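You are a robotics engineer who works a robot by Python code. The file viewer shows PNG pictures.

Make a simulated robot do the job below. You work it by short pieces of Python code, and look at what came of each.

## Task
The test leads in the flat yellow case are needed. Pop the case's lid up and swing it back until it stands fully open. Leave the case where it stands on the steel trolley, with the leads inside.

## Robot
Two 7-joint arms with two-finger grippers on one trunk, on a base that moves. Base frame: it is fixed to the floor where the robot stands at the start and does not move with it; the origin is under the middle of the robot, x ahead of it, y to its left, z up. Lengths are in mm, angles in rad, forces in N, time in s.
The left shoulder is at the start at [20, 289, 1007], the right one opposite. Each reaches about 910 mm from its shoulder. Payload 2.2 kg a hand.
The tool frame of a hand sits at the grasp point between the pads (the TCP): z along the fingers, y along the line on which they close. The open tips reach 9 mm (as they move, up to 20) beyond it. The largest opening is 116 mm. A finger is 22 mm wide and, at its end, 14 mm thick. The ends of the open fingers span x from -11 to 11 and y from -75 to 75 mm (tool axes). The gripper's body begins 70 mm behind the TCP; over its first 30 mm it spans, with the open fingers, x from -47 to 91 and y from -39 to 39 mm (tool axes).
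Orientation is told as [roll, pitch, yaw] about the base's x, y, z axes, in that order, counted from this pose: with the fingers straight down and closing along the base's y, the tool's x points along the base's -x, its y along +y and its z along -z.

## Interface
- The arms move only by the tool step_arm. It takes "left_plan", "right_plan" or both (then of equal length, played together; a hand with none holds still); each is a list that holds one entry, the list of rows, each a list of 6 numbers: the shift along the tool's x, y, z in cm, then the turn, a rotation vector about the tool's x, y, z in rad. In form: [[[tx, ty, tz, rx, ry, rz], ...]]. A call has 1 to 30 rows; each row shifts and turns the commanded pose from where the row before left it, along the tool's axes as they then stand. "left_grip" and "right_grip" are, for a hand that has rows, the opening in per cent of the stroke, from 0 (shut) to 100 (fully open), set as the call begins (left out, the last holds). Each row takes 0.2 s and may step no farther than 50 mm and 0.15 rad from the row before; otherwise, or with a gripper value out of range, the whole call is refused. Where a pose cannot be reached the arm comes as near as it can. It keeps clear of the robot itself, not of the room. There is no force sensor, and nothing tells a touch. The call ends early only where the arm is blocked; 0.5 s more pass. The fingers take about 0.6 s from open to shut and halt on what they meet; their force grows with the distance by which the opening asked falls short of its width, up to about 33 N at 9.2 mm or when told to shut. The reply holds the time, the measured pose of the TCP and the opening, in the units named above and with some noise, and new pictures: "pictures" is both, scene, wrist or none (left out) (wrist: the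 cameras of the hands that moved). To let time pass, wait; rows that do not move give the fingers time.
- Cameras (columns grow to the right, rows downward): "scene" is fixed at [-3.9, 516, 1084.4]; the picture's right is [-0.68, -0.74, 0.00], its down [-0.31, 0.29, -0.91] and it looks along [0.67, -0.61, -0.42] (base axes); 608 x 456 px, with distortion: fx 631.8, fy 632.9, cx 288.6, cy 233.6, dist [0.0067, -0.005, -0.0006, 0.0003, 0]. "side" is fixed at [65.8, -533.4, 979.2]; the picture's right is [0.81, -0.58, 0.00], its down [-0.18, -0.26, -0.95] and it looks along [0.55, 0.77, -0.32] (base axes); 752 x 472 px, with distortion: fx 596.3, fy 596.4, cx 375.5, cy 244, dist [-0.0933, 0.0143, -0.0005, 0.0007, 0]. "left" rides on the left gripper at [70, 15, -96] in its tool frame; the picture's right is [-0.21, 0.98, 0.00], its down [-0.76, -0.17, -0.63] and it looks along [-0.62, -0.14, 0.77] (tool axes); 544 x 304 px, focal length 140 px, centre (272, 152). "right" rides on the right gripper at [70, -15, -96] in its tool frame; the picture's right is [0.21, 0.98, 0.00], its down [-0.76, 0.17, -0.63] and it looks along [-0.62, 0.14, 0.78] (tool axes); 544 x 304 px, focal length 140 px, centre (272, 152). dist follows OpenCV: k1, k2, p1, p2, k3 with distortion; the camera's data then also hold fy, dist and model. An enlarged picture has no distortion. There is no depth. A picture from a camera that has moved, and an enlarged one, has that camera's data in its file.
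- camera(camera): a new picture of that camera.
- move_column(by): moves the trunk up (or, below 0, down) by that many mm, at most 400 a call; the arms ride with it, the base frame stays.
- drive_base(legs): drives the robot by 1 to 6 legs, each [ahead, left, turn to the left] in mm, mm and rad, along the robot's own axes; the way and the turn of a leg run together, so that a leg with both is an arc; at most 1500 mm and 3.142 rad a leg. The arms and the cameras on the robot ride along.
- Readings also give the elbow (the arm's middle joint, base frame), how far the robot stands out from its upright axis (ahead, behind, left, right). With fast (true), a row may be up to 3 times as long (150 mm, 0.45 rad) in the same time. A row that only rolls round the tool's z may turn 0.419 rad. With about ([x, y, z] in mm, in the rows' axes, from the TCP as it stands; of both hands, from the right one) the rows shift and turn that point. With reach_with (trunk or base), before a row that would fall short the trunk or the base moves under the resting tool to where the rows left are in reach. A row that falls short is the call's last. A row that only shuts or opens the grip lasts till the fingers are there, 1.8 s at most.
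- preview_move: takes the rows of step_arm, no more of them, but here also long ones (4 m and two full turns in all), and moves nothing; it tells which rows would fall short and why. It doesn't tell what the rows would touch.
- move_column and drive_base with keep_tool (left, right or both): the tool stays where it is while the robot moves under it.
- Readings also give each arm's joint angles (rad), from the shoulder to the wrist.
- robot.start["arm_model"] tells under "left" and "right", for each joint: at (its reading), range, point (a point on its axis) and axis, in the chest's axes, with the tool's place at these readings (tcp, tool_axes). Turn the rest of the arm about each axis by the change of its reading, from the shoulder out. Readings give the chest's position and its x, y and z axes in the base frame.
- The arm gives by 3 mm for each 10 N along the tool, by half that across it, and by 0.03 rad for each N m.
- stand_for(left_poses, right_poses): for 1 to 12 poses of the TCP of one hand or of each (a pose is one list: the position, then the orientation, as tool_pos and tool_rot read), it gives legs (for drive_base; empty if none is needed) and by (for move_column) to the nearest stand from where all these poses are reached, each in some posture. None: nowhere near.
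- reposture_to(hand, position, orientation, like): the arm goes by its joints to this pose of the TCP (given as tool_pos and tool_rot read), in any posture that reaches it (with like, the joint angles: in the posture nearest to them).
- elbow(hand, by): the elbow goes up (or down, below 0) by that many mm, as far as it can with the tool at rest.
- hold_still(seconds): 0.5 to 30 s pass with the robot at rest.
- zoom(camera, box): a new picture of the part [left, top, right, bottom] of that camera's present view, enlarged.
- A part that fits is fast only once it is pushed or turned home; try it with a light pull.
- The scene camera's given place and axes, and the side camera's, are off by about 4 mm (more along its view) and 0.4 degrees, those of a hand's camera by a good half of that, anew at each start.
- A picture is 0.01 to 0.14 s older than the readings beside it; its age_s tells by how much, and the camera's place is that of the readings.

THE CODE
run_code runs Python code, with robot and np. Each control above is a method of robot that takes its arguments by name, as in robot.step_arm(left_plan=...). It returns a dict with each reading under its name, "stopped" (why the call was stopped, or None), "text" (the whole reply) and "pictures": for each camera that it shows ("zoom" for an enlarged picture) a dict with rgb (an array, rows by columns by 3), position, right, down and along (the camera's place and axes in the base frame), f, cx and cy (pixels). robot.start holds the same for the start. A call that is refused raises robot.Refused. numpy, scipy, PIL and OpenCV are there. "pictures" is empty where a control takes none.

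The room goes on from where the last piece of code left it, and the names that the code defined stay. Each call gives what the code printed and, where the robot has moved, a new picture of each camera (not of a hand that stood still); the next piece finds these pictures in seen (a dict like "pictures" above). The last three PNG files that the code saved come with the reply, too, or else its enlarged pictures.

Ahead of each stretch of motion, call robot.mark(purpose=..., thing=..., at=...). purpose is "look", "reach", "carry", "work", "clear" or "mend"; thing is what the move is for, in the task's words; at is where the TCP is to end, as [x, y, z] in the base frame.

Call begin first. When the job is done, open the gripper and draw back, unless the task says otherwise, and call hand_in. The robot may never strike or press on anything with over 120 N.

Request:
begin()

```text
The code runs in /workdir/runs/start0.
clock: 0.0
left_tool_pos: [505.5, 267.7, 922.3]
left_tool_rot: [0.002, 0.002, 0.001]
left_gripper_width: 114.1
left_joint angles: [2.658, -0.028, 0.033, 1.747, 0.01, -0.908, 0.037]
left_elbow: [214.3, 277.9, 1312.6]
right_tool_pos: [523.0, -157.8, 922.2]
right_tool_rot: [-0.001, -0.002, 0.001]
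right_gripper_width: 114.2
right_joint angles: [2.585, -0.094, 0.258, 1.613, -0.072, -0.965, 0.309]
right_elbow: [236.5, -246.8, 1298.3]
trunk travel left (down, up): [-150.0, 340.0]
robot x, y, heading: [0.8, 4.6, -0.003]
stands out: [576.0, 275.0, 348.0, 351.0]
chest position: [4.7, 0.4, 1006.4]
chest axes: [[1.0, 0.0, -0.0041], [0.0, 1.0, -0.0006], [0.0041, 0.0006, 1.0]]
at 0 s; pictures: scene, right, left, side
```

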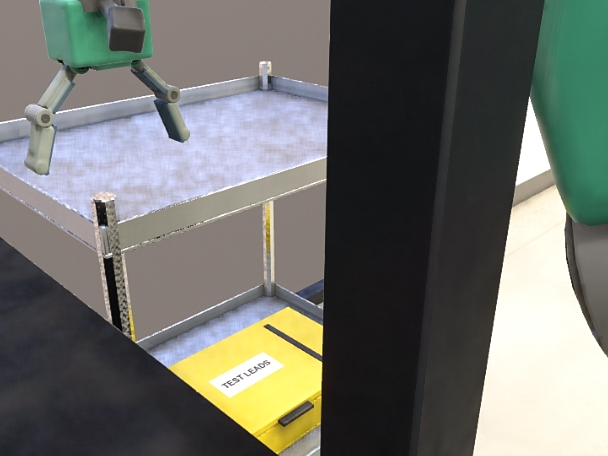

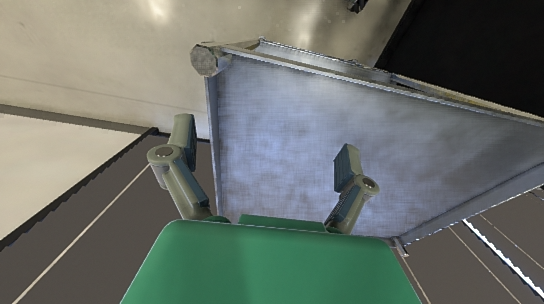

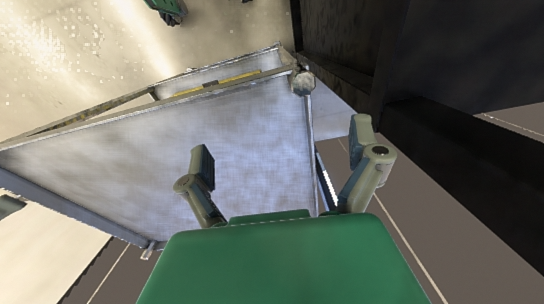

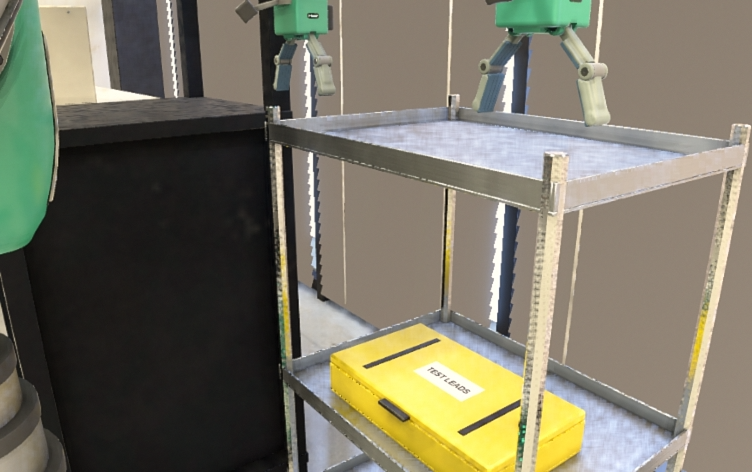

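```python
import json
from PIL import Image
print(robot.start.keys())
print(robot.start['text'])
print(json.dumps(robot.start['arm_model'], default=lambda o: np.asarray(o).tolist()))
for k,p in robot.start['pictures'].items():
    print(k,{a:(b if a!='rgb' else b.shape) for a,b in p.items()})
z1=robot.zoom(camera='side',box=[300,300,620,472])
z2=robot.zoom(camera='scene',box=[130,280,340,456])
for z in (z1,z2):
    print({a:(b if a!='rgb' else b.shape) for a,b in z['pictures']['zoom'].items()})
```

```text
dict_keys(['stopped', 'text', 'clock', 'left_tool_pos', 'left_tool_rot', 'left_gripper_width', 'left_joint angles', 'left_elbow', 'right_tool_pos', 'right_tool_rot', 'right_gripper_width', 'right_joint angles', 'right_elbow', 'trunk travel left (down, up)', 'robot x, y, heading', 'stands out', 'chest position', 'chest axes', 'pictures', 'arm_model'])
clock: 0.0
left_tool_pos: [505.5, 267.7, 922.3]
left_tool_rot: [0.002, 0.002, 0.001]
left_gripper_width: 114.1
left_joint angles: [2.658, -0.028, 0.033, 1.747, 0.01, -0.908, 0.037]
left_elbow: [214.3, 277.9, 1312.6]
right_tool_pos: [523.0, -157.8, 922.2]
right_tool_rot: [-0.001, -0.002, 0.001]
right_gripper_width: 114.2
right_joint angles: [2.585, -0.094, 0.258, 1.613, -0.072, -0.965, 0.309]
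right_elbow: [236.5, -246.8, 1298.3]
trunk travel left (down, up): [-150.0, 340.0]
robot x, y, heading: [0.8, 4.6, -0.003]
stands out: [576.0, 275.0, 348.0, 351.0]
chest position: [4.7, 0.4, 1006.4]
chest axes: [[1.0, 0.0, -0.0041], [0.0, 1.0, -0.0006], [0.0041, 0.0006, 1.0]]
{"left": {"at": [2.65866, -0.0274, 0.03368, 1.7476, 0.01082, -0.90757, 0.03595], "range": [[-1.15192, 2.96706], [-0.40143, 2.56563], [-2.56563, 2.56563], [0.03491, 2.51327], [-2.86234, 2.86234], [-2.00713, 2.00713], [-3.00197, 3.00197]], "point": [[15.9, 215.1, 1.2], [15.9, 288.0, 1.3], [66.2, 285.0, 98.1], [211.2, 276.8, 309.8], [315.4, 272.7, 269.0], [496.3, 266.3, 129.5], [496.7, 266.4, 74.5]], "axis": [[0.0, -1.0, -0.0006], [-0.8876, -0.0003, 0.4607], [-0.4605, 0.0279, -0.8872], [0.0426, 0.9991, 0.0093], [-0.7918, 0.028, 0.6102], [-0.0359, -0.9994, -0.0007], [-0.007, -0.0004, 1.0]], "slides": [false, false, false, false, false, false, false], "tcp": [497.8, 266.4, -78.1], "tool_axes": [[-1.0, -0.0001, -0.007], [-0.0001, 1.0, 0.0004], [0.007, 0.0004, -1.0]]}, "right": {"at": [2.58483, -0.09512, 0.25901, 1.61216, -0.07121, -0.96587, 0.3098], "range": [[-1.15192, 2.96706], [-0.40143, 2.56563], [-2.56563, 2.56563], [0.03491, 2.51327], [-2.86234, 2.86234], [-2.00713, 2.00713], [-3.00197, 3.00197]], "point": [[15.9, -216.2, 1.0], [15.9, -289.2, 0.9], [73.0, -278.8, 93.5], [231.4, -246.8, 292.8], [333.5, -216.5, 258.1], [513.5, -159.1, 129.6], [513.9, -159.1, 74.6]], "axis": [[0.0, -1.0, -0.0006], [0.8511, 0.0003, -0.525], [0.5227, 0.0945, 0.8473], [-0.2662, 0.9622, 0.0569], [0.7876, 0.2512, -0.5627], [0.305, -0.9523, 0.0018], [0.0075, 0.0005, -1.0]], "slides": [false, false, false, false, false, false, false], "tcp": [515.0, -159.0, -78.0], "tool_axes": [[-1.0, -0.0002, -0.0075], [-0.0002, 1.0, 0.0005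], [0.0075, 0.0005, -1.0]]}}
scene {'position': array([  -3.9,  516. , 1084.4]), 'right': array([-0.6766, -0.7364,  0.    ]), 'down': array([-0.3118,  0.2865, -0.9059]), 'along': array([ 0.6671, -0.6129, -0.4234]), 'f': 631.8, 'cx': 288.6, 'cy': 233.6, 'fy': 632.9, 'dist': array([ 0.0067, -0.005 , -0.0006,  0.0003,  0.    ]), 'model': 'radial', 'age_s': 0.126, 'rgb': (456, 608, 3)}
right {'position': array([ 451.9, -172.5, 1017.6]), 'right': array([-0.2152,  0.9766, -0.002 ]), 'down': array([0.7566, 0.168 , 0.632 ]), 'along': array([ 0.6176,  0.1346, -0.7749]), 'f': 140.1, 'cx': 272.0, 'cy': 152.0, 'age_s': 0.112, 'rgb': (304, 544, 3)}
left {'position': array([ 434.5,  282.8, 1018.2]), 'right': array([ 0.2149,  0.9766, -0.0015]), 'down': array([ 0.7579, -0.1658,  0.6309]), 'along': array([ 0.6159, -0.1367, -0.7759]), 'f': 140.1, 'cx': 272.0, 'cy': 152.0, 'age_s': 0.104, 'rgb': (304, 544, 3)}
side {'position': array([  65.8, -533.4,  979.2]), 'right': array([ 0.8115, -0.5844,  0.    ]), 'down': array([-0.1848, -0.2566, -0.9487]), 'along': array([ 0.5544,  0.7698, -0.3162]), 'f': 596.3, 'cx': 375.5, 'cy': 244.0, 'fy': 596.4, 'dist': array([-0.0933,  0.0143, -0.0005,  0.0007,  0.    ]), 'model': 'radial', 'age_s': 0.113, 'rgb': (472, 752, 3)}
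{'position': array([  65.8, -533.4,  979.2]), 'right': array([ 0.8115, -0.5844,  0.    ]), 'down': array([-0.1848, -0.2566, -0.9487]), 'along': array([ 0.5544,  0.7698, -0.3162]), 'f': 1365.0, 'cx': 175.6, 'cy': -97.4, 'age_s': 0.113, 'rgb': (472, 752, 3)}
{'position': array([  -3.9,  516. , 1084.4]), 'right': array([-0.6766, -0.7364,  0.    ]), 'down': array([-0.3118,  0.2865, -0.9059]), 'along': array([ 0.6671, -0.6129, -0.4234]), 'f': 1634.3, 'cx': 442.5, 'cy': -119.9, 'age_s': 0.126, 'rgb': (454, 608, 3)}
at 0 s; pictures: 002_zoom.png, 003_zoom.png
```

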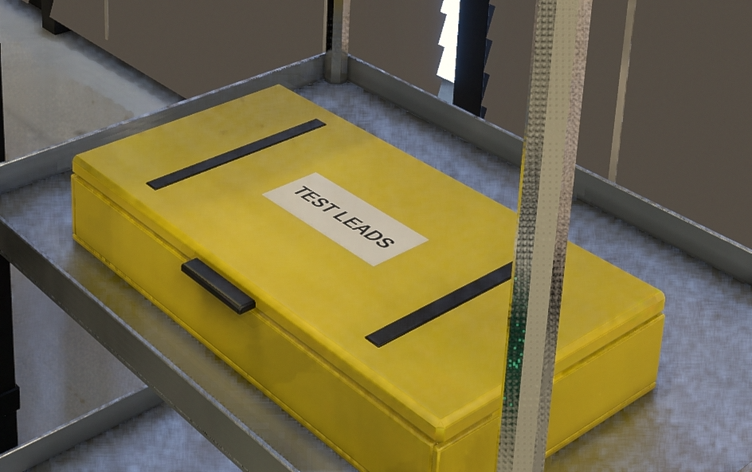

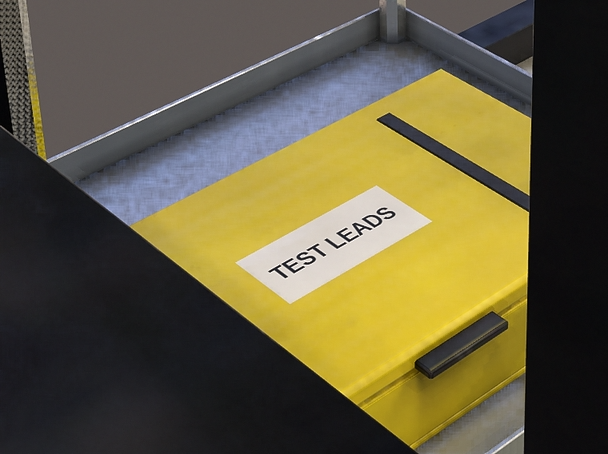

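```python
import cv2
from PIL import Image
Z={}
def zm(name,cam,box):
    z=robot.zoom(camera=cam,box=box)['pictures']['zoom']; Z[name]=z
    print(name,z['f'],z['cx'],z['cy'],z['rgb'].shape)
    return z
Z['s1']=z1['pictures']['zoom']; Z['c1']=z2['pictures']['zoom']
zm('s2','side',[345,370,465,445])
zm('c2','scene',[240,375,340,450])
zm('s3','side',[430,360,610,472])
```

```text
s2 3649.9 193.2 -775.0 (472, 752, 3)
c2 3834.9 295.5 -856.7 (454, 608, 3)
s3 2380.3 -214.6 -465.1 (472, 752, 3)
at 0 s; pictures: 004_zoom.png, 005_zoom.png, 006_zoom.png
```

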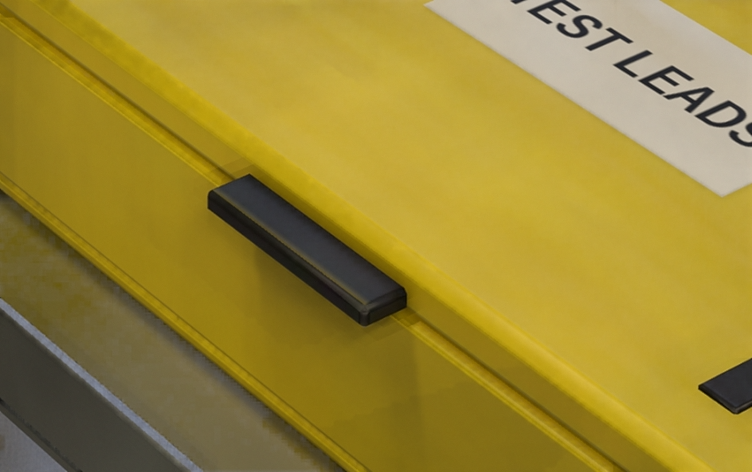

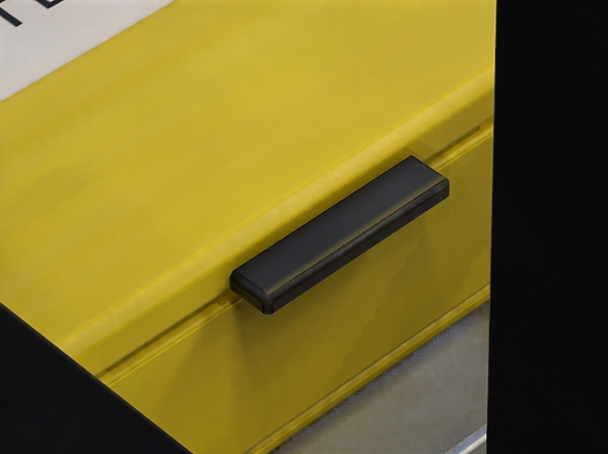

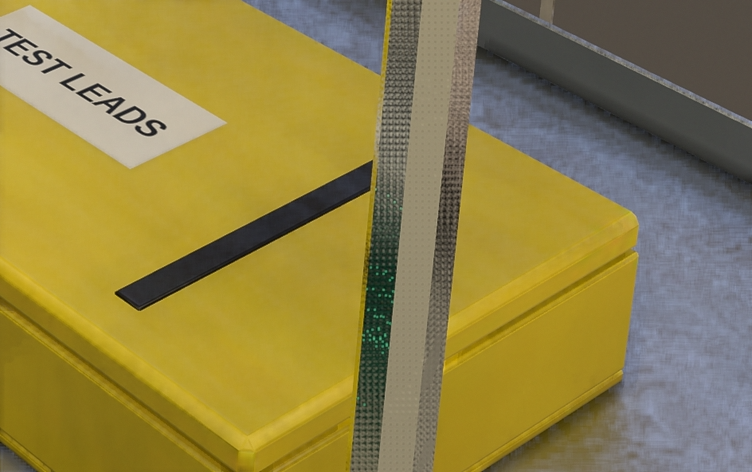

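```python
np.set_printoptions(precision=1,suppress=True,linewidth=150)
def ray(p,u,v):
    if 'dist' in p:
        K=np.array([[p['f'],0,p['cx']],[0,p['fy'],p['cy']],[0,0,1]])
        x,y=cv2.undistortPoints(np.array([[[u,v]]],float),K,np.array(p['dist']))[0,0]
    else:
        x,y=(u-p['cx'])/p['f'],(v-p['cy'])/p['f']
    d=np.array(p['along'])+x*np.array(p['right'])+y*np.array(p['down'])
    return np.array(p['position'],float),d/np.linalg.norm(d)
def tri(*obs):
    A=np.zeros((3,3));b=np.zeros(3);rs=[ray(*o) for o in obs]
    for o,d in rs:
        M=np.eye(3)-np.outer(d,d);A+=M;b+=M@o
    X=np.linalg.solve(A,b)
    return X,np.array([np.linalg.norm(np.cross(X-o,d)) for o,d in rs])
def onz(p,u,v,z):
    o,d=ray(p,u,v);return o+d*(z-o[2])/d[2]
def proj(p,X):
    r=np.array(X,float)-p['position'];c=np.array([r@p['right'],r@p['down'],r@p['along']])
    if 'dist' in p:
        K=np.array([[p['f'],0,p['cx']],[0,p['fy'],p['cy']],[0,0,1]])
        return cv2.projectPoints(c[None],np.zeros(3),np.zeros(3),K,np.array(p['dist']))[0][0,0]
    return np.array([p['cx']+p['f']*c[0]/c[2],p['cy']+p['f']*c[1]/c[2]])
S=robot.start['pictures']
print('label FL',tri((Z['s1'],262,194),(Z['c1'],290,304)))
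print('label FR',tri((Z['s1'],373,266),(Z['c1'],432,221)))
print('label BL',tri((Z['s1'],316,172),(Z['c1'],236,263)))
print('label BR',tri((Z['s1'],428,240),(Z['c1'],377,185)))
print('tab top L back',tri((Z['s2'],249,174),(Z['c2'],232,272)))
print('tab top R back',tri((Z['s2'],404,288),(Z['c2'],413,155)))
print('tab top L front',tri((Z['s2'],209,193),(Z['c2'],268,298)))
print('tab top R front',tri((Z['s2'],364,308),(Z['c2'],448,180)))
print('tab bot R front',tri((Z['s2'],364,326),(Z['c2'],449,195)))
print('tab bot L front',tri((Z['s2'],208,208),(Z['c2'],268,315)))
print('lid BR',tri((Z['s1'],664,294),(Z['c1'],442,69)))
print('post FL top',tri((S['side'],273,107),(S['scene'],104,196)))
print('post BR top',tri((S['side'],741,125),(S['scene'],265,63)))
print('post BR top',tri((S['side'],741,125),(S['scene'],265,63)))
print('post FR top',tri((S['side'],556,154),(S['right'],205,60)))
print('post FL top',tri((S['side'],273,107),(S['scene'],104,196),(S['left'],304,82)))
print('post BL top',tri((S['side'],454,95),(S['left'],326,255)))
```

```text
label FL (array([584.6,  92.9, 496. ]), array([5.9, 5.9]))
label FR (array([585.8, -14.1, 496.7]), array([5.5, 5.5]))
label BL (array([633.7,  93.6, 496. ]), array([5.9, 5.9]))
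label BR (array([634.7, -13.4, 496.8]), array([5.3, 5.3]))
tab top L back (array([510.1,  67.1, 488.6]), array([5.8, 5.8]))
tab top R back (array([510.7,   9.4, 489.1]), array([5.8, 5.8]))
tab top L front (array([498.3,  66.8, 488.3]), array([5.6, 5.6]))
tab top R front (array([499.1,   9.3, 488.7]), array([5.8, 5.8]))
tab bot R front (array([499. ,   9. , 484.2]), array([5.8, 5.8]))
tab bot L front (array([498.1,  67.1, 484. ]), array([5.8, 5.8]))
lid BR (array([ 708.8, -135.6,  495. ]), array([5.2, 5.2]))
post FL top (array([470.2, 293.7, 889.9]), array([3.7, 3.7]))
post BR top (array([ 851.2, -213.6,  890.7]), array([3.8, 3.8]))
post BR top (array([ 851.2, -213.6,  890.7]), array([3.8, 3.8]))
post FR top (array([ 476.3, -220. ,  893.6]), array([1.6, 1.6]))
post FL top (array([469.1, 298. , 890.5]), array([4.9, 4.9, 4.7]))
post BL top (array([873. , 325.4, 899.8]), array([9.1, 9.1]))
at 0 s; pictures: none, as the robot has not moved
```

```python
zm('s4','side',[200,0,752,240])
zm('s5','side',[240,290,480,472])
zm('c3','scene',[0,0,340,270])
```

```text
s4 777.6 234.5 336.7 (472, 752, 3)
s5 1508.1 416.5 -116.6 (472, 752, 3)
c3 1066.4 504.0 392.9 (454, 608, 3)
at 0 s; pictures: 007_zoom.png, 008_zoom.png, 009_zoom.png
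```

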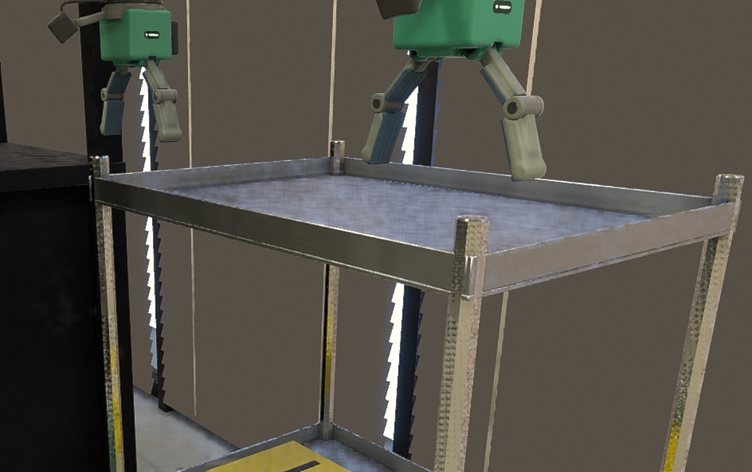

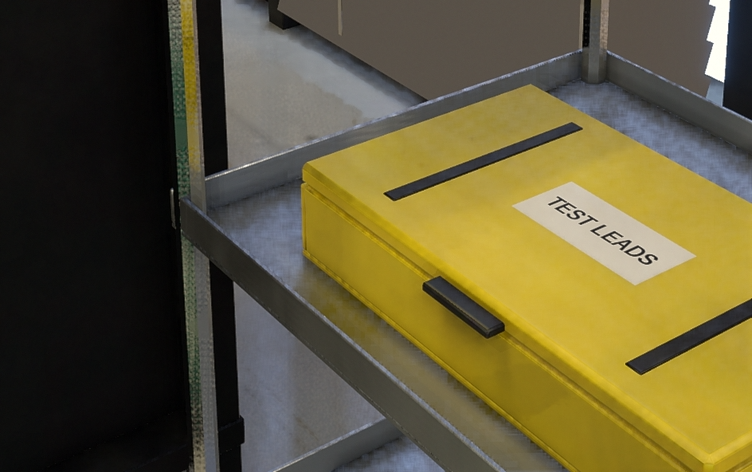

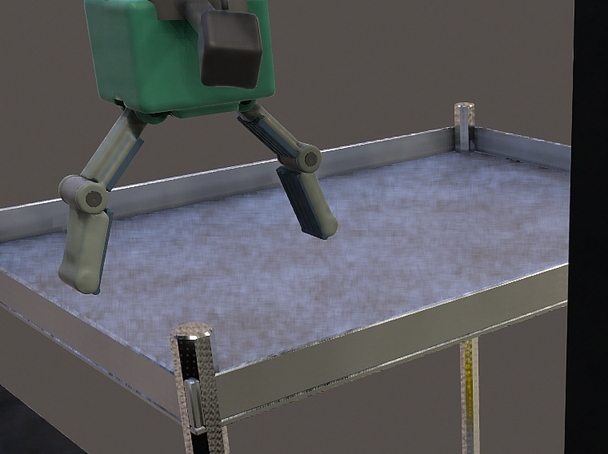

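```python
zm('s6','side',[230,0,380,130])
zm('s7','side',[460,20,640,170])
zm('c4','scene',[10,50,210,215])
```

```text
s6 2084.6 628.0 871.1 (472, 752, 3)
s7 1793.5 -161.6 694.5 (472, 752, 3)
c4 1743.8 796.5 505.2 (454, 608, 3)
at 0 s; pictures: 010_zoom.png, 011_zoom.png, 012_zoom.png
```

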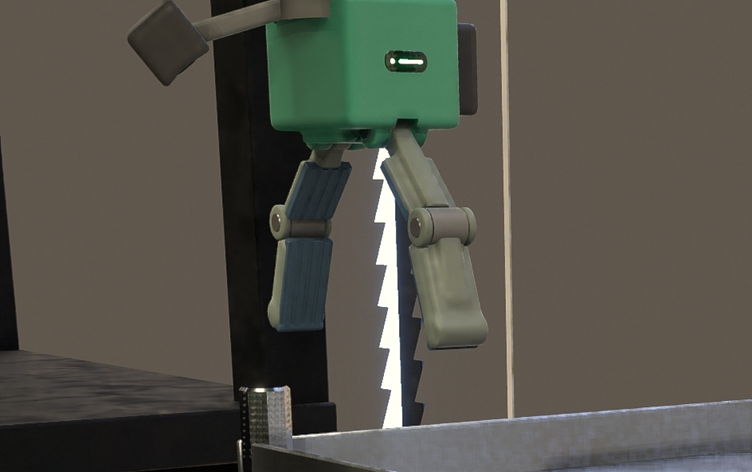

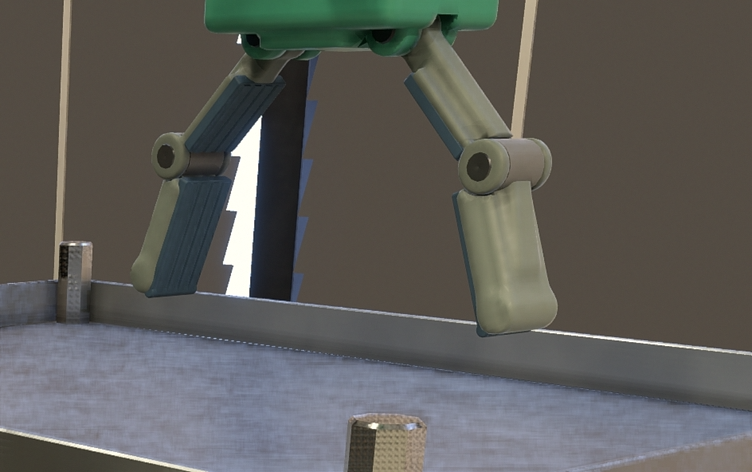

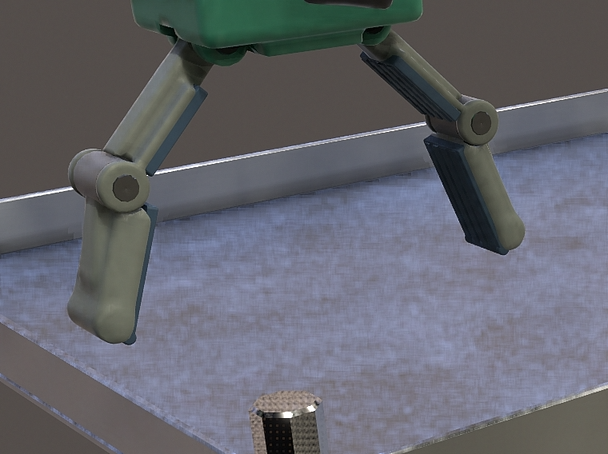

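```python
from scipy.optimize import least_squares
from scipy.spatial.transform import Rotation as Rot
R0=np.diag([-1.,1,-1])
def toolR(rpy): return Rot.from_euler('xyz',rpy).as_matrix()@R0
def camof(p): return 'side' if p['position'][1]<-400 else 'scene'
def corr(p,c):
    q=dict(p);R=Rot.from_rotvec(c[3:]).as_matrix()
    q['position']=np.array(p['position'])+c[:3]
    for k in('right','down','along'): q[k]=R@np.array(p[k])
    return q
st=robot.start
LP,LR=np.array(st['left_tool_pos']),toolR(st['left_tool_rot']);RP,RR=np.array(st['right_tool_pos']),toolR(st['right_tool_rot'])
# shared points
pts={'lFL':[('s1',262,194),('c1',290,304)],'lFR':[('s1',373,266),('c1',432,221)],'lBL':[('s1',316,172),('c1',236,263)],'lBR':[('s1',428,240),('c1',377,185)],
'tLb':[('s2',249,174),('c2',232,272)],'tRb':[('s2',404,288),('c2',413,155)],'tLf':[('s2',209,193),('c2',268,298)],'tRf':[('s2',364,308),('c2',448,180)],
'tRfb':[('s2',364,326),('c2',449,195)],'tLfb':[('s2',208,208),('c2',268,315)],'lidBR':[('s1',663,292),('c1',442,69)],
'pFL':[('s6',266,388),('c4',286,403)],'pBR':[('s4',731,175),('c3',464,104)]}
names=list(pts)
X0=np.array([tri(*[(Z[n],u,v) for n,u,v in pts[k]])[0] for k in names])
hand=[('L',1,'s6',275.5,222),('L',-1,'s6',416,226),('L',1,'c4',125,188),('L',-1,'c4',481,123),('R',1,'s7',165,156),('R',-1,'s7',478,166)]
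padc=[('L',1,'s6',276,331),('L',-1,'s6',431,349),('L',1,'c4',134,343),('L',-1,'c4',505,254),('R',1,'s7',147,297),('R',-1,'s7',479,336)]
def res(x):
    C={'side':x[:6],'scene':x[6:12]};h=x[12:15];pd=x[15:18];X=x[18:].reshape(-1,3);r=[]
    for c in C.values(): r+=list(c[:3]/4)+list(c[3:]/0.006)
    for k,P in zip(names,X):
        for n,u,v in pts[k]:
            p=corr(Z[n],C[camof(Z[n])]);r+=list((proj(p,P)-[u,v])/p['f']*800/0.8)
    for lst,hh in((hand,h),(padc,pd)):
      for s,sg,n,u,v in lst:
        P=(LP+LR@(hh*[1,sg,1])) if s=='L' else (RP+RR@(hh*[1,sg,1]))
        p=corr(Z[n],C[camof(Z[n])]);r+=list((proj(p,P)-[u,v])/p['f']*700/1.0)
    r+=[(h[0]-13)/2,(pd[0]-10)/1.5,(pd[2]-9)/1.0]
    zl=[X[names.index(k)][2] for k in('lFL','lFR','lBL','lBR')]
    r+=list((np.array(zl)-np.mean(zl))/0.5)
    r+=[(X[names.index('pFL')][2]-X[names.index('pBR')][2])/1.0]
    return np.array(r)
x0=np.r_[np.zeros(12),13,60,-30,10,60,9,X0.ravel()]
sol=least_squares(res,x0,x_scale='jac');x=sol.x
CAL={'side':x[:6],'scene':x[6:12]}
print(sol.cost,[ (k,v[:3],np.degrees(v[3:]).round(2).tolist()) for k,v in CAL.items()],x[12:18])
for k,P in zip(names,x[18:].reshape(-1,3)):print(k,P)
print(sol.fun)
def cc(p): return corr(p,CAL[camof(p)])
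```

```text
4.138999435885659 [('side', array([-2.2, -4.1, -1.1]), [0.06, 0.09, 0.17]), ('scene', array([2.3, 1.8, 3.4]), [0.23, -0.26, 0.17])] [ 11.7  60.4 -37.1  10.8  65.9   9.1]
lFL [589.4  97.3 493.9]
lFR [591.2 -10.4 493.9]
lBL [638.9  98.1 493.9]
lBR [640.6  -9.5 493.9]
tLb [514.5  71.  486.1]
tRb [515.4  13.  486.3]
tLf [502.5  70.6 485.8]
tRf [503.7  12.8 485.9]
tRfb [503.6  12.6 481.4]
tLfb [502.4  71.  481.4]
lidBR [ 715.7 -131.8  492.5]
pFL [470.7 299.4 891.8]
pBR [ 860.6 -211.8  891.8]
[-0.5 -1.  -0.3  0.2  0.3  0.5  0.6  0.5  0.9  0.7 -0.8  0.5 -0.1  0.1 -0.  -0.2  0.1 -0.1  0.1  0.1 -0.1  0.2 -0.1 -0.2  0.2 -0.2  0.1  0.4 -0.
  0.  -0.  -0.  -0.1  0.1 -0.1 -0.1  0.1 -0.2  0.1  0.2 -0.1  0.1 -0.1 -0.1 -0.1  0.1 -0.1 -0.1  0.  -0.   0.   0.  -0.   0.1 -0.  -0.1 -0.   0.1
 -0.  -0.1  0.  -0.1  0.   0.2  0.1 -0.2 -0.2  0.3  0.3 -0.3  0.3 -0.1 -0.1  0.   0.2  0.1  0.5 -0.4 -1.  -0.  -0.6  0.  -0.1  0.2  0.3  0.1  0.2
  0.  -0.7  0.5  0.1 -0.  -0.  -0.   0.1 -0. ]
at 0 s; pictures: none, as the robot has not moved
```

```python
def onx(p,u,v,xx):
    o,d=ray(p,u,v);return o+d*(xx-o[0])/d[0]
def ony(p,u,v,yy):
    o,d=ray(p,u,v);return o+d*(yy-o[1])/d[1]
s1,s3,s4,s5,c1,c3=[cc(Z[k]) for k in('s1','s3','s4','s5','c1','c3')]
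print('lid FL',onz(s5,304,163,493),'lid BL',onz(s5,531,85,493),'lid FR',onz(s3,246,440,493),'lid BR',onz(s3,635,213,493))
print('FL corner seam',onx(s5,303,182,513),'bottom',onx(s5,304,254,513))
print('BR corner seam',onx(s3,637,251,717),'bottom',onx(s3,622,378,717))
print('top rim front: FL top',onx(s4,100,178,462),'FL bot',onx(s4,102,203,462),'FR top',onx(s4,454,256,466),'FR bot',onx(s4,450,293,466))
print('scene: rim top',onx(c3,217,374,462),onx(c3,568,264,466),'bot',onx(c3,222,424,462),onx(c3,567,303,466))
print('mid rim front: top',onx(s5,186,200,462),onx(s5,510,468,465),'bot',onx(s5,186,234,462),onx(s5,455,468,465))
print('mid rim back',onx(c1,48,160,866),onx(c1,380,10,868),'floor',onx(c1,380,40,868))
print('mid rim back side',onx(s5,607,52,864),onx(s5,607,80,864),onx(s5,750,113,866))
sc,sd=cc(S['scene']),cc(S['side'])
# bench
print('bench corner',ony(sd,265,113,330),ony(sd,265,113,350), ony(sd,58,128,340))
for zz in (860,880,900): print(zz,onz(sc,0,238,zz),onz(sc,275,455,zz),onz(sd,265,113,zz),onz(sd,58,128,zz))
for u in (325,490): print('post ray',ray(sc,u,230))
for u,v in ((20,250),(60,440)): print('post ray side',ray(sd,u,v))
for k in('left','right'): Image.fromarray(S[k]['rgb']).resize((1360,760),Image.LANCZOS).save(k+'0.png')
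```

```text
lid FL [513.9 219.4 493. ] lid BL [707.9 221.3 493. ] lid FR [ 520.9 -135.2  493. ] lid BR [ 715.5 -131.9  493. ]
FL corner seam [513.  219.9 479. ] bottom [513.  221.4 424. ]
BR corner seam [ 717.  -133.6  477.9] bottom [ 717.  -134.2  425.3]
top rim front: FL top [462.  283.1 869.6] FL bot [462.  281.6 841.3] FR top [ 466.  -218.8  868.3] FR bot [ 466.  -218.2  843.5]
scene: rim top [462.  293.3 868.9] [466.   35.7 868.2] bot [462.  294.1 840.8] [466.   35.9 841.1]
mid rim front: top [462.  290.  449.8] [465.  -55.8 460.2] bot [462.  293.1 421.9] [465.  -10.2 429.6]
mid rim back [866.   94.  447.2] [ 868. -204.  448.] floor [ 868.  -203.3  420.8]
mid rim back side [864.  308.2 444.4] [864.  306.8 419.1] [866.  151.6 452. ]
bench corner [471.7 330.  880. ] [481.1 350.  877.8] [172.6 340.  882.1]
860 [520.1 373.5 860. ] [176.3 366.3 860. ] [555.1 507.4 860. ] [197.7 542.4 860. ]
880 [474.3 386.2 880. ] [160.7 379.6 880. ] [471.9 330.4 880. ] [175.  359.5 880. ]
900 [428.5 398.9 900. ] [145.1 392.9 900. ] [388.6 153.4 900. ] [152.3 176.5 900. ]
post ray (array([  -1.6,  517.8, 1087.8]), array([ 0.6, -0.7, -0.4]))
post ray (array([  -1.6,  517.8, 1087.8]), array([ 0.4, -0.8, -0.4]))
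post ray side (array([  63.6, -537.5,  978.1]), array([ 0. ,  1. , -0.3]))
post ray side (array([  63.6, -537.5,  978.1]), array([ 0. ,  0.8, -0.5]))
at 0 s; pictures: left0.png, right0.png
```

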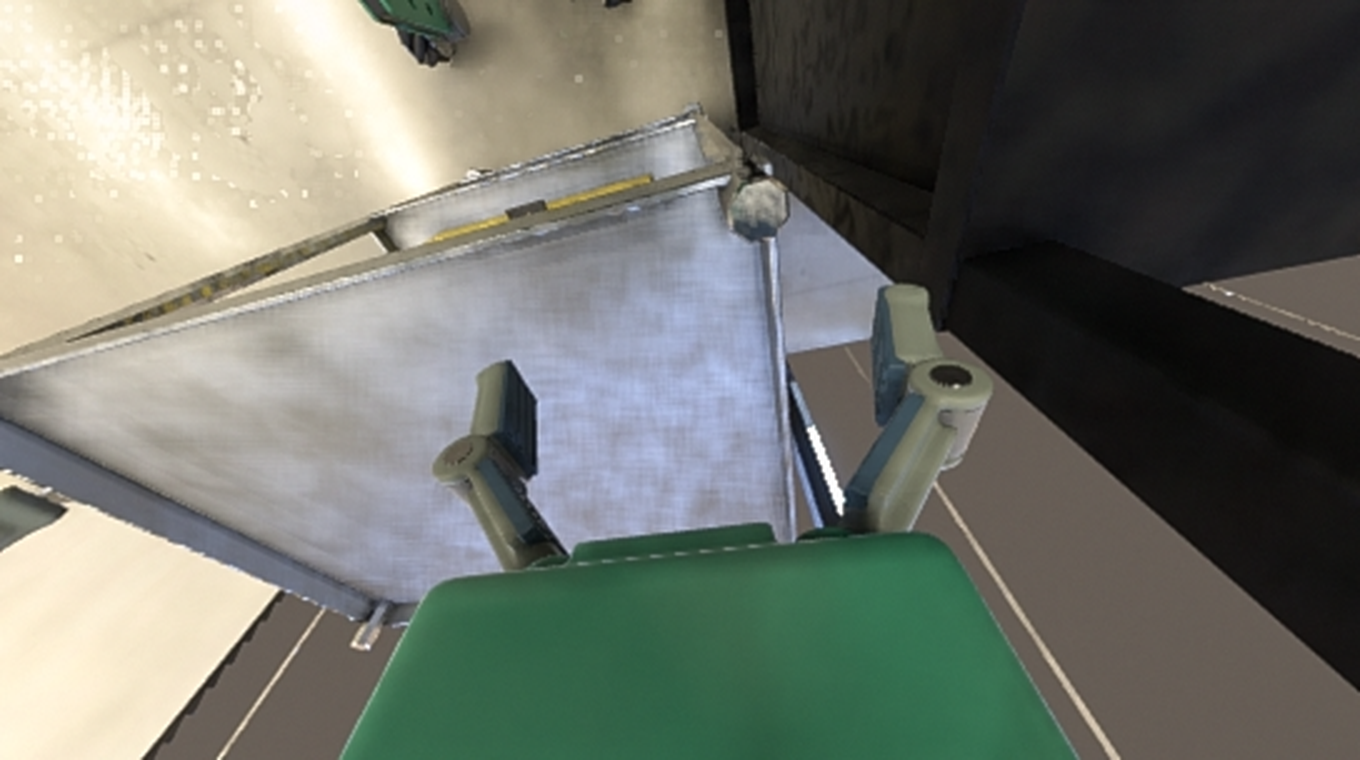

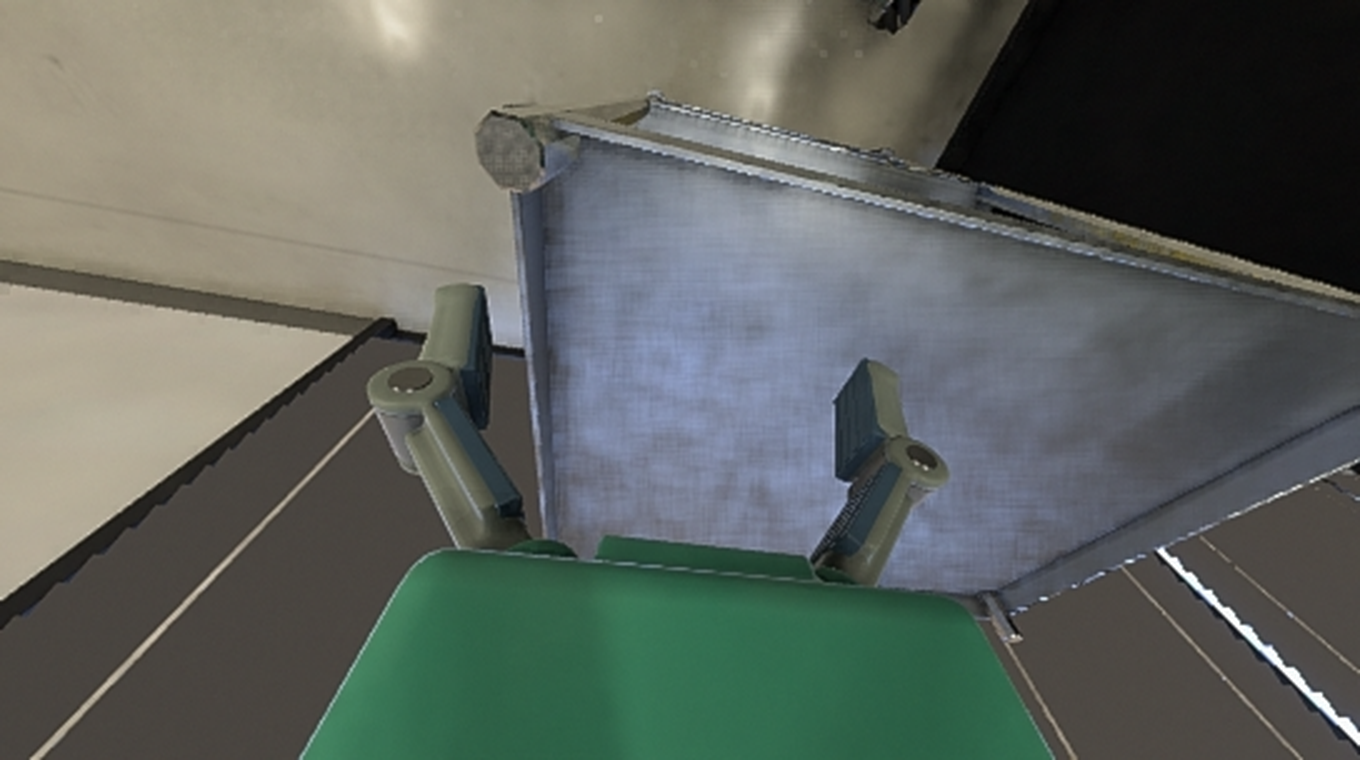

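```python
AM=robot.start['arm_model']
def fk(hand,q,chest=None,axes=None):
    m=AM[hand];T=np.eye(4);P=[]
    for i in range(7):
        p=np.array(m['point'][i]);a=np.array(m['axis'][i]);a=a/np.linalg.norm(a)
        P.append(T[:3,:3]@p+T[:3,3])
        R=Rot.from_rotvec(a*(q[i]-m['at'][i])).as_matrix();A=np.eye(4);A[:3,:3]=R;A[:3,3]=p-R@p;T=T@A
    tcp=T[:3,:3]@np.array(m['tcp'])+T[:3,3];Rt=T[:3,:3]@np.array(m['tool_axes']).T
    C=np.array(st['chest axes']).T if axes is None else axes;c=np.array(st['chest position']) if chest is None else np.array(chest)
    return C@tcp+c,C@Rt,np.array([C@p+c for p in P])
print(fk('right',st['right_joint angles']))
def ik(hand,pos,R,q0,chest,w=1e-2,elbow=None):
    rg=np.array(AM[hand]['range']);q0=np.clip(q0,rg[:,0]+1e-3,rg[:,1]-1e-3)
    def f(q):
        p,Rt,P=fk(hand,q,chest)
        r=list(p-pos)+list(200*Rot.from_matrix(Rt@R.T).as_rotvec())+list(w*100*(q-q0))
        if elbow is not None: r.append(0.2*(P[3][1]-elbow))
        return r
    s=least_squares(f,q0,bounds=(rg[:,0],rg[:,1]));return s.x,np.linalg.norm(s.fun[:6])
for d in (0,50,100,125,150):
    ch=np.array(st['chest position'])-[0,0,d]
    q,e=ik('left',LP,LR,np.array(st['left_joint angles']),ch,elbow=278)
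    print(d,q.round(2).tolist(),round(e,1),fk('left',q,ch)[2][3])
def handR(pitch_down,yaw=0):  # fingers ahead, pitched down by pitch_down
    return toolR([0,-(np.pi/2-pitch_down),yaw])
def rows_for(P0,R0_,poses):
    rows=[];p,R=np.array(P0,float),R0_
    for P,Rn in poses:
        rows.append(list(R.T@(np.array(P)-p)/10)+list(Rot.from_matrix(R.T@Rn).as_rotvec()));p,R=np.array(P,float),Rn
    return [[float(a) for a in r] for r in rows]
r=robot.preview_move(right_plan=[rows_for(RP,RR,[([400,-130,915],handR(1.2)),([390,-40,760],handR(.7)),([430,42,620],handR(.2)),([490,42,470],handR(.2))])])
print(r['text'])
```

```text
(array([ 519.5, -159.5,  926.3]), array([[-1., -0.,  0.],
       [-0.,  1., -0.],
       [-0., -0., -1.]]), array([[  20.6, -215.8, 1007.5],
       [  20.6, -288.8, 1007.4],
       [  78.1, -278.5, 1099.8],
       [ 237.3, -246.7, 1298.5],
       [ 339.3, -216.5, 1263.3],
       [ 518.7, -159.4, 1133.9],
       [ 518.9, -159.5, 1078.9]]))
0 [2.64, -0.03, 0.03, 1.73, 0.01, -0.91, 0.04] 0.0 [ 222.   278.  1312.1]
50 [2.71, -0.03, 0.03, 1.67, 0.01, -1.04, 0.04] 0.0 [ 201.2  278.  1274.8]
100 [2.76, -0.03, 0.03, 1.59, 0.01, -1.17, 0.03] 0.0 [ 184.9  278.  1233.6]
125 [2.78, -0.03, 0.03, 1.55, 0.01, -1.24, 0.03] 0.0 [ 178.6  278.  1211.7]
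150 [2.79, -0.03, 0.03, 1.49, 0.01, -1.3, 0.03] 0.0 [ 173.7  278.  1188.9]
right hand would fall short: row 4 (row 4: the arm would meet the robot's body; short by 97.0 mm and 0.0 rad; another posture of the arm reaches the last pose; with reach_with the robot looks for a place from which the rows are in reach)
at 0 s; pictures: scene, side
```

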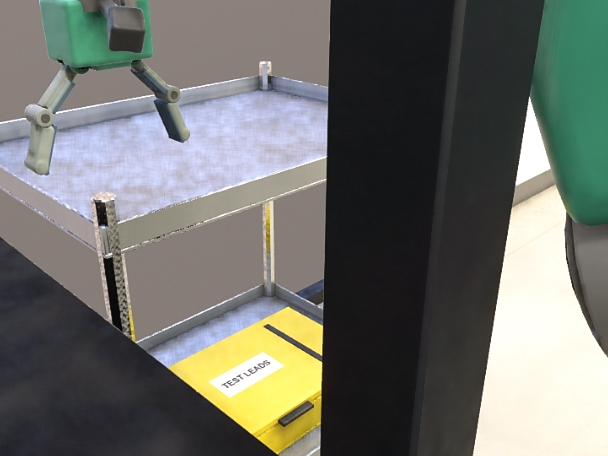

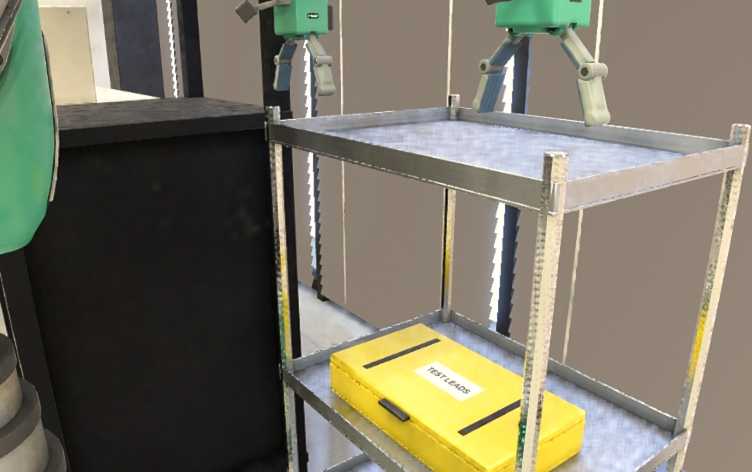

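```python
def prev(poses,dz=0,P0=None,R0_=None):
    P0=RP if P0 is None else P0;R0_=RR if R0_ is None else R0_
    r=robot.preview_move(right_plan=[rows_for(P0,R0_,poses)]);return r
for dz in (150,100):
  for yaw in (0,0.2,0.4):
    for pd in (0.0,0.2):
        D=np.array([0,0,dz])
        poses=[([410,-140,920],handR(1.2,yaw*.3)),([390,-60,800],handR(.7,yaw*.7)),(np.array([450,42-50*yaw,490])+D,handR(pd,yaw)),(np.array([495,42,468])+D,handR(pd,yaw)),(np.array([540,42,570])+D,handR(pd,yaw)),(np.array([650,42,640])+D,handR(pd,yaw)),(np.array([770,42,630])+D,handR(pd,yaw))]
        r=prev(poses);print(dz,yaw,pd,r['text'])
print(r.keys())
```

```text
150 0 0.0 right hand would fall short: row 3, 4 (row 3: joint 2, 5 at its end (1 is at the shoulder); short by 9.0 mm and 0.035 rad; another posture of the arm reaches the last pose; with reach_with the robot looks for a place from which the rows are in reach)
150 0 0.2 every row is in reach
150 0.2 0.0 right hand would fall short: row 3, 4, 5, 6 (row 3: joint 2, 5 at its end (1 is at the shoulder); short by 30.0 mm and 0.122 rad; another posture of the arm reaches the last pose; with reach_with the robot looks for a place from which the rows are in reach)
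150 0.2 0.2 every row is in reach
150 0.4 0.0 right hand would fall short: row 3, 4, 5, 6, 7 (row 3: the arm would meet the robot's body; short by 100.0 mm and 0.367 rad; another posture of the arm reaches the last pose; with reach_with the robot looks for a place from which the rows are in reach)
150 0.4 0.2 right hand would fall short: row 3, 4, 5, 6, 7 (row 3: the arm would meet the robot's body; short by 81.0 mm and 0.209 rad; another posture of the arm reaches the last pose; with reach_with the robot looks for a place from which the rows are in reach)
100 0 0.0 right hand would fall short: row 3, 4, 5 (row 3: the arm would meet the robot's body; short by 31.0 mm and 0.087 rad; another posture of the arm reaches the last pose; with reach_with the robot looks for a place from which the rows are in reach)
100 0 0.2 every row is in reach
100 0.2 0.0 right hand would fall short: row 3, 4, 5, 6, 7 (row 3: joint 2, 5 at its end (1 is at the shoulder); short by 56.0 mm and 0.175 rad; another posture of the arm reaches the last pose; with reach_with the robot looks for a place from which the rows are in reach)
100 0.2 0.2 right hand would fall short: row 3, 4, 5 (row 3: the arm would meet the robot's body; short by 21.0 mm and 0.052 rad; another posture of the arm reaches the last pose; with reach_with the robot looks for a place from which the rows are in reach)
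100 0.4 0.0 right hand would fall short: row 3, 4, 5, 6, 7 (row 3: the arm would meet the robot's body; short by 133.0 mm and 0.401 rad; another posture of the arm reaches the last pose; with reach_with the robot looks for a place from which the rows are in reach)
100 0.4 0.2 right hand would fall short: row 3, 4, 5, 6, 7 (row 3: the arm would meet the robot's body; short by 114.0 mm and 0.262 rad; another posture of the arm reaches the last pose; with reach_with the robot looks for a place from which the rows are in reach)
dict_keys(['stopped', 'text', 'right hand would fall short', 'pictures'])
at 0 s; pictures: scene, side
```

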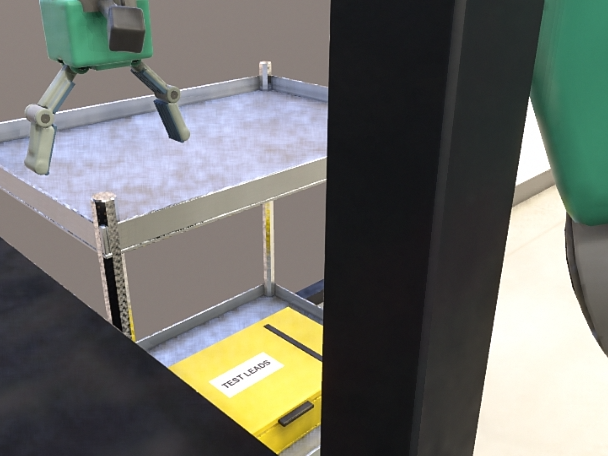

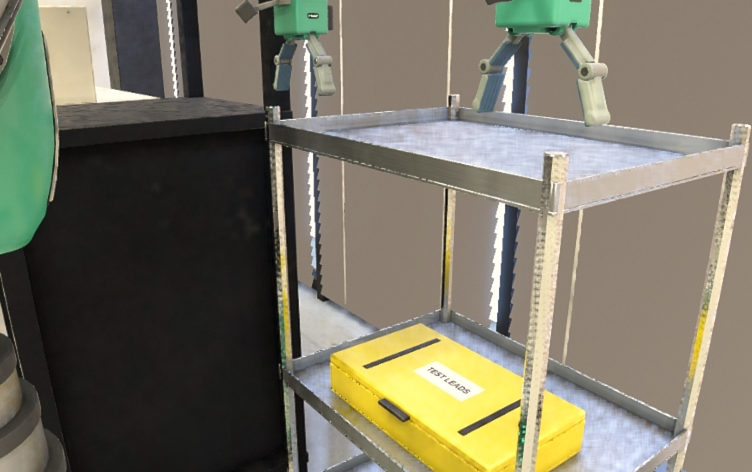

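```python
CH=np.array(st['chest position'])-[0,0,150]
rg=np.array(AM['right']['range'])
rng=np.random.default_rng(0)
def family(pos,R,ch,n=60):
    out=[]
    for i in range(n):
        q0=rg[:,0]+rng.random(7)*(rg[:,1]-rg[:,0])
        q,e=ik('right',np.array(pos,float),R,q0,ch,w=1e-3)
        if e<0.5: out.append(q)
    out.sort(key=lambda q:(q[5]>0,q[2]))
    return out
for pos,pd in(([495,42,468],.2),([770,42,630],.2)):
    print(pos)
    for q in family(pos,handR(pd),CH,40):
        print(q.round(2).tolist(),fk('right',q,CH)[2][3],'margin',np.min(np.minimum(q-rg[:,0],rg[:,1]-q)).round(2))
```

```text
[495, 42, 468]
[1.4, -0.32, 0.62, 1.52, -2.86, -1.68, 2.54] [ 351.2 -157.1  775.2] margin 0.0
[1.4, -0.32, 0.62, 1.52, -2.86, -1.68, 2.54] [ 351.2 -157.1  775.2] margin 0.0
[1.05, -0.01, 1.1, 1.52, 2.86, -1.68, 2.04] [ 328.7 -255.5  664.1] margin 0.0
[1.05, -0.01, 1.1, 1.52, 2.86, -1.68, 2.04] [ 328.7 -255.5  664.1] margin 0.0
[0.86, 0.06, 1.33, 1.52, 2.64, -1.59, 1.84] [ 293.1 -278.7  614.5] margin 0.23
[0.38, 0.03, 1.92, 1.52, 2.16, -1.23, 1.45] [ 164.2 -270.3  522.1] margin 0.43
[0.1, -0.13, 2.27, 1.52, 1.9, -0.93, 1.28] [  76.6 -218.2  503.5] margin 0.27
[1.46, -0.4, 0.53, 1.52, 0.39, 1.64, -0.51] [ 344.3 -132.1  793.6] margin 0.0
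[1.46, -0.4, 0.53, 1.52, 0.39, 1.64, -0.51] [ 344.3 -132.1  793.6] margin 0.0
[1.36, -0.27, 0.67, 1.52, 0.21, 1.69, -0.67] [ 353.5 -171.9  763. ] margin 0.13
[1.34, -0.25, 0.7, 1.52, 0.17, 1.7, -0.7] [ 354.1 -179.4  756.3] margin 0.15
[1.28, -0.18, 0.8, 1.52, 0.05, 1.71, -0.81] [ 353.2 -202.7  733.4] margin 0.22
[1.11, -0.05, 1.02, 1.52, -0.2, 1.69, -1.03] [ 337.5 -244.8  681.3] margin 0.31
[1.11, -0.05, 1.02, 1.52, -0.2, 1.69, -1.04] [ 337.2 -245.2  680.7] margin 0.31
[0.89, 0.05, 1.3, 1.52, -0.48, 1.61, -1.28] [ 298.1 -276.7  620.3] margin 0.4
[0.86, 0.06, 1.32, 1.52, -0.5, 1.6, -1.3] [ 293.3 -278.7  614.7] margin 0.41
[0.81, 0.07, 1.39, 1.52, -0.56, 1.57, -1.35] [ 281.5 -282.4  601.9] margin 0.44
[0.62, 0.08, 1.62, 1.52, -0.75, 1.44, -1.52] [ 234.  -286.6  561.1] margin 0.48
[0.58, 0.08, 1.66, 1.52, -0.79, 1.41, -1.54] [ 224.5 -285.7  554.4] margin 0.48
[0.48, 0.06, 1.8, 1.52, -0.89, 1.32, -1.63] [ 193.8 -280.   536. ] margin 0.46
[0.32, 0.01, 1.99, 1.52, -1.03, 1.18, -1.73] [ 145.8 -262.4  515.3] margin 0.41
[0.18, -0.07, 2.16, 1.52, -1.16, 1.03, -1.82] [ 102.4 -237.5  505.2] margin 0.33
[-0.03, -0.26, 2.45, 1.52, -1.39, 0.74, -1.94] [  33.6 -175.7  510.4] margin 0.11
[770, 42, 630]
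[1.64, -0.34, 0.53, 0.84, -2.56, -0.86, 2.26] [ 358.9 -151.1  854.3] margin 0.06
[1.5, -0.2, 0.96, 0.84, -2.86, -0.94, 2.02] [ 370.1 -191.   816.3] margin 0.0
[1.16, -0.13, 1.74, 0.84, 2.86, -0.94, 1.56] [ 350.8 -212.7  721.1] margin 0.0
[1.16, -0.13, 1.74, 0.84, 2.86, -0.94, 1.56] [ 350.8 -212.7  721.1] margin 0.0
[1.05, -0.16, 2.01, 0.84, 2.68, -0.9, 1.41] [ 334.8 -202.4  692.4] margin 0.19
[0.96, -0.21, 2.22, 0.84, 2.53, -0.84, 1.29] [ 319.5 -187.9  673.3] margin 0.19
[0.86, -0.31, 2.53, 0.84, 2.31, -0.74, 1.13] [ 296.2 -159.4  655.6] margin 0.03
[0.86, -0.31, 2.53, 0.84, 2.31, -0.74, 1.13] [ 296.1 -159.3  655.6] margin 0.03
[1.67, -0.4, 0.39, 0.84, 0.68, 0.82, -0.8] [ 352.1 -135.5  862.2] margin 0.0
[1.67, -0.4, 0.39, 0.84, 0.68, 0.82, -0.8] [ 352.1 -135.5  862.2] margin 0.0
[1.67, -0.4, 0.39, 0.84, 0.68, 0.82, -0.8] [ 352.1 -135.5  862.2] margin 0.0
[1.67, -0.4, 0.39, 0.84, 0.68, 0.82, -0.8] [ 352.1 -135.5  862.2] margin 0.0
[1.67, -0.4, 0.39, 0.84, 0.68, 0.82, -0.8] [ 352.1 -135.5  862.2] margin 0.0
[1.67, -0.4, 0.39, 0.84, 0.68, 0.82, -0.8] [ 352.1 -135.5  862.2] margin 0.0
[1.66, -0.38, 0.44, 0.84, 0.65, 0.83, -0.83] [ 354.6 -140.9  859.8] margin 0.02
[1.63, -0.32, 0.6, 0.84, 0.54, 0.87, -0.91] [ 361.5 -157.8  850. ] margin 0.08
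[1.62, -0.32, 0.6, 0.84, 0.53, 0.88, -0.92] [ 361.7 -158.5  849.6] margin 0.08
[1.59, -0.28, 0.7, 0.84, 0.46, 0.9, -0.97] [ 365.2 -168.9  841.4] margin 0.12
[1.56, -0.25, 0.8, 0.84, 0.39, 0.92, -1.03] [ 367.7 -177.9  832.7] margin 0.15
[1.55, -0.24, 0.83, 0.84, 0.37, 0.92, -1.05] [ 368.4 -180.6  829.7] margin 0.16
[1.51, -0.2, 0.96, 0.84, 0.28, 0.94, -1.12] [ 370.1 -191.   816.4] margin 0.2
[1.43, -0.16, 1.15, 0.84, 0.14, 0.96, -1.23] [ 370.1 -203.4  794.1] margin 0.24
[1.4, -0.15, 1.21, 0.84, 0.1, 0.97, -1.27] [ 369.4 -206.3  787.1] margin 0.25
[1.36, -0.14, 1.3, 0.84, 0.04, 0.97, -1.32] [ 367.8 -209.9  776.1] margin 0.27
[1.31, -0.12, 1.41, 0.84, -0.04, 0.97, -1.39] [ 364.9 -213.1  761.9] margin 0.28
[1.01, -0.18, 2.1, 0.84, -0.53, 0.88, -1.78] [ 328.5 -197.   683.7] margin 0.22
at 0 s; pictures: none, as the robot has not moved
```

```python
from scipy.interpolate import CubicSpline
from scipy.spatial.transform import RotationSpline
qA,_=ik('right',RP,RR,np.array(st['right_joint angles']),CH)
pA,RA,PA=fk('right',qA,CH);print(qA.round(2).tolist(),PA[3])
goalP,goalR=np.array([465,42,474.]),handR(.2)
qG,_=ik('right',goalP,goalR,np.array([1.1,-.05,1.02,1.52,-.2,1.69,-1.03]),CH);print(qG.round(2).tolist())
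for t in np.linspace(0,1,11):
    p,R,P=fk('right',qA+(qG-qA)*t,CH);print(round(t,1),p,R[:,2].round(2).tolist(),P[3])
def probe(poses,P0,R0_,sg):
    rows=rows_for(P0,R0_,poses);n=len(rows);k=min(30-n,12)
    r=robot.preview_move(right_plan=[rows+[[0,0,0,0,0,sg*0.4]]*k])
    return n,r['text'][:150]
D=np.array([0,0,150])
def dirR(pd,yaw,roll=0): return handR(pd,yaw)@Rot.from_rotvec([0,0,roll]).as_matrix()
for yawm in (0.2,0.4,0.6,0.8):
    poses=[(RP+D,RR),(np.array([410,-150,915])+D,dirR(1.4,yawm*.3)),(np.array([390,-110,800])+D,dirR(1.1,yawm)),(np.array([400,-60,680])+D,dirR(.7,yawm)),(np.array([420,0,560])+D,dirR(.35,yawm*.5)),(goalP+D,goalR)]
    print(yawm,probe(poses,RP,RR,1));print(yawm,probe(poses,RP,RR,-1))
```

```text
[2.7, -0.07, 0.28, 1.35, -0.06, -1.35, 0.3] [ 201.9 -253.5 1172.6]
[1.1, -0.05, 1.01, 1.6, -0.21, 1.78, -1.04]
0.0 [ 523.  -157.8  922.2] [0.0, -0.0, -1.0] [ 201.9 -253.5 1172.6]
0.1 [ 572.4 -109.1  836.6] [0.11, 0.12, -0.99] [ 249.3 -252.2 1139.9]
0.2 [603.  -56.  757.5] [0.21, 0.26, -0.94] [ 290.8 -251.  1100.3]
0.3 [616.9  -3.1 688.8] [0.3, 0.41, -0.86] [ 325.4 -249.8 1054.9]
0.4 [617.4  44.7 632.7] [0.39, 0.53, -0.75] [ 352.5 -248.7 1004.7]
0.5 [608.4  82.6 589.4] [0.5, 0.61, -0.62] [ 371.3 -247.7  951. ]
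0.6 [592.7 106.5 556.8] [0.61, 0.63, -0.48] [ 381.5 -246.8  895.2]
0.7 [571.9 113.9 531.7] [0.74, 0.58, -0.35] [ 382.9 -246.   838.7]
0.8 [545.4 104.3 510.7] [0.86, 0.45, -0.26] [ 375.5 -245.3  782.7]
0.9 [510.8  79.1 491.5] [0.95, 0.25, -0.21] [ 359.6 -244.8  728.7]
1.0 [465.  42. 474.] [0.98, 0.0, -0.2] [ 335.6 -244.4  677.9]
0.2 (6, 'right hand would fall short: row 8, 9, 10, 11, 12, 13, 14, 15, 16 (row 8: joint 5, 7 at its end (1 is at the shoulder); short by 2.0 mm and 0.314 rad;')
0.2 (6, 'every row is in reach')
0.4 (6, 'right hand would fall short: row 8, 9, 10, 11, 12, 13, 14, 15, 16 (row 8: joint 5, 7 at its end (1 is at the shoulder); short by 2.0 mm and 0.314 rad;')
0.4 (6, 'every row is in reach')
0.6 (6, 'right hand would fall short: row 5, 8, 9, 10, 11, 12, 13, 14, 15, 16 (row 5: joint 5 at its end (1 is at the shoulder); short by 80.0 mm and 0.262 rad')
0.6 (6, 'right hand would fall short: row 5 (row 5: joint 5 at its end (1 is at the shoulder); short by 80.0 mm and 0.262 rad; another posture of the arm reach')
0.8 (6, 'right hand would fall short: row 5, 6, 7, 8, 9, 10, 11, 12, 13, 14 (row 5: joint 5 at its end (1 is at the shoulder); short by 89.0 mm and 0.349 rad; ')
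0.8 (6, 'right hand would fall short: row 5, 6, 7, 8, 9, 10 (row 5: joint 5 at its end (1 is at the shoulder); short by 89.0 mm and 0.349 rad; another posture ')
at 0 s; pictures: scene, side
```

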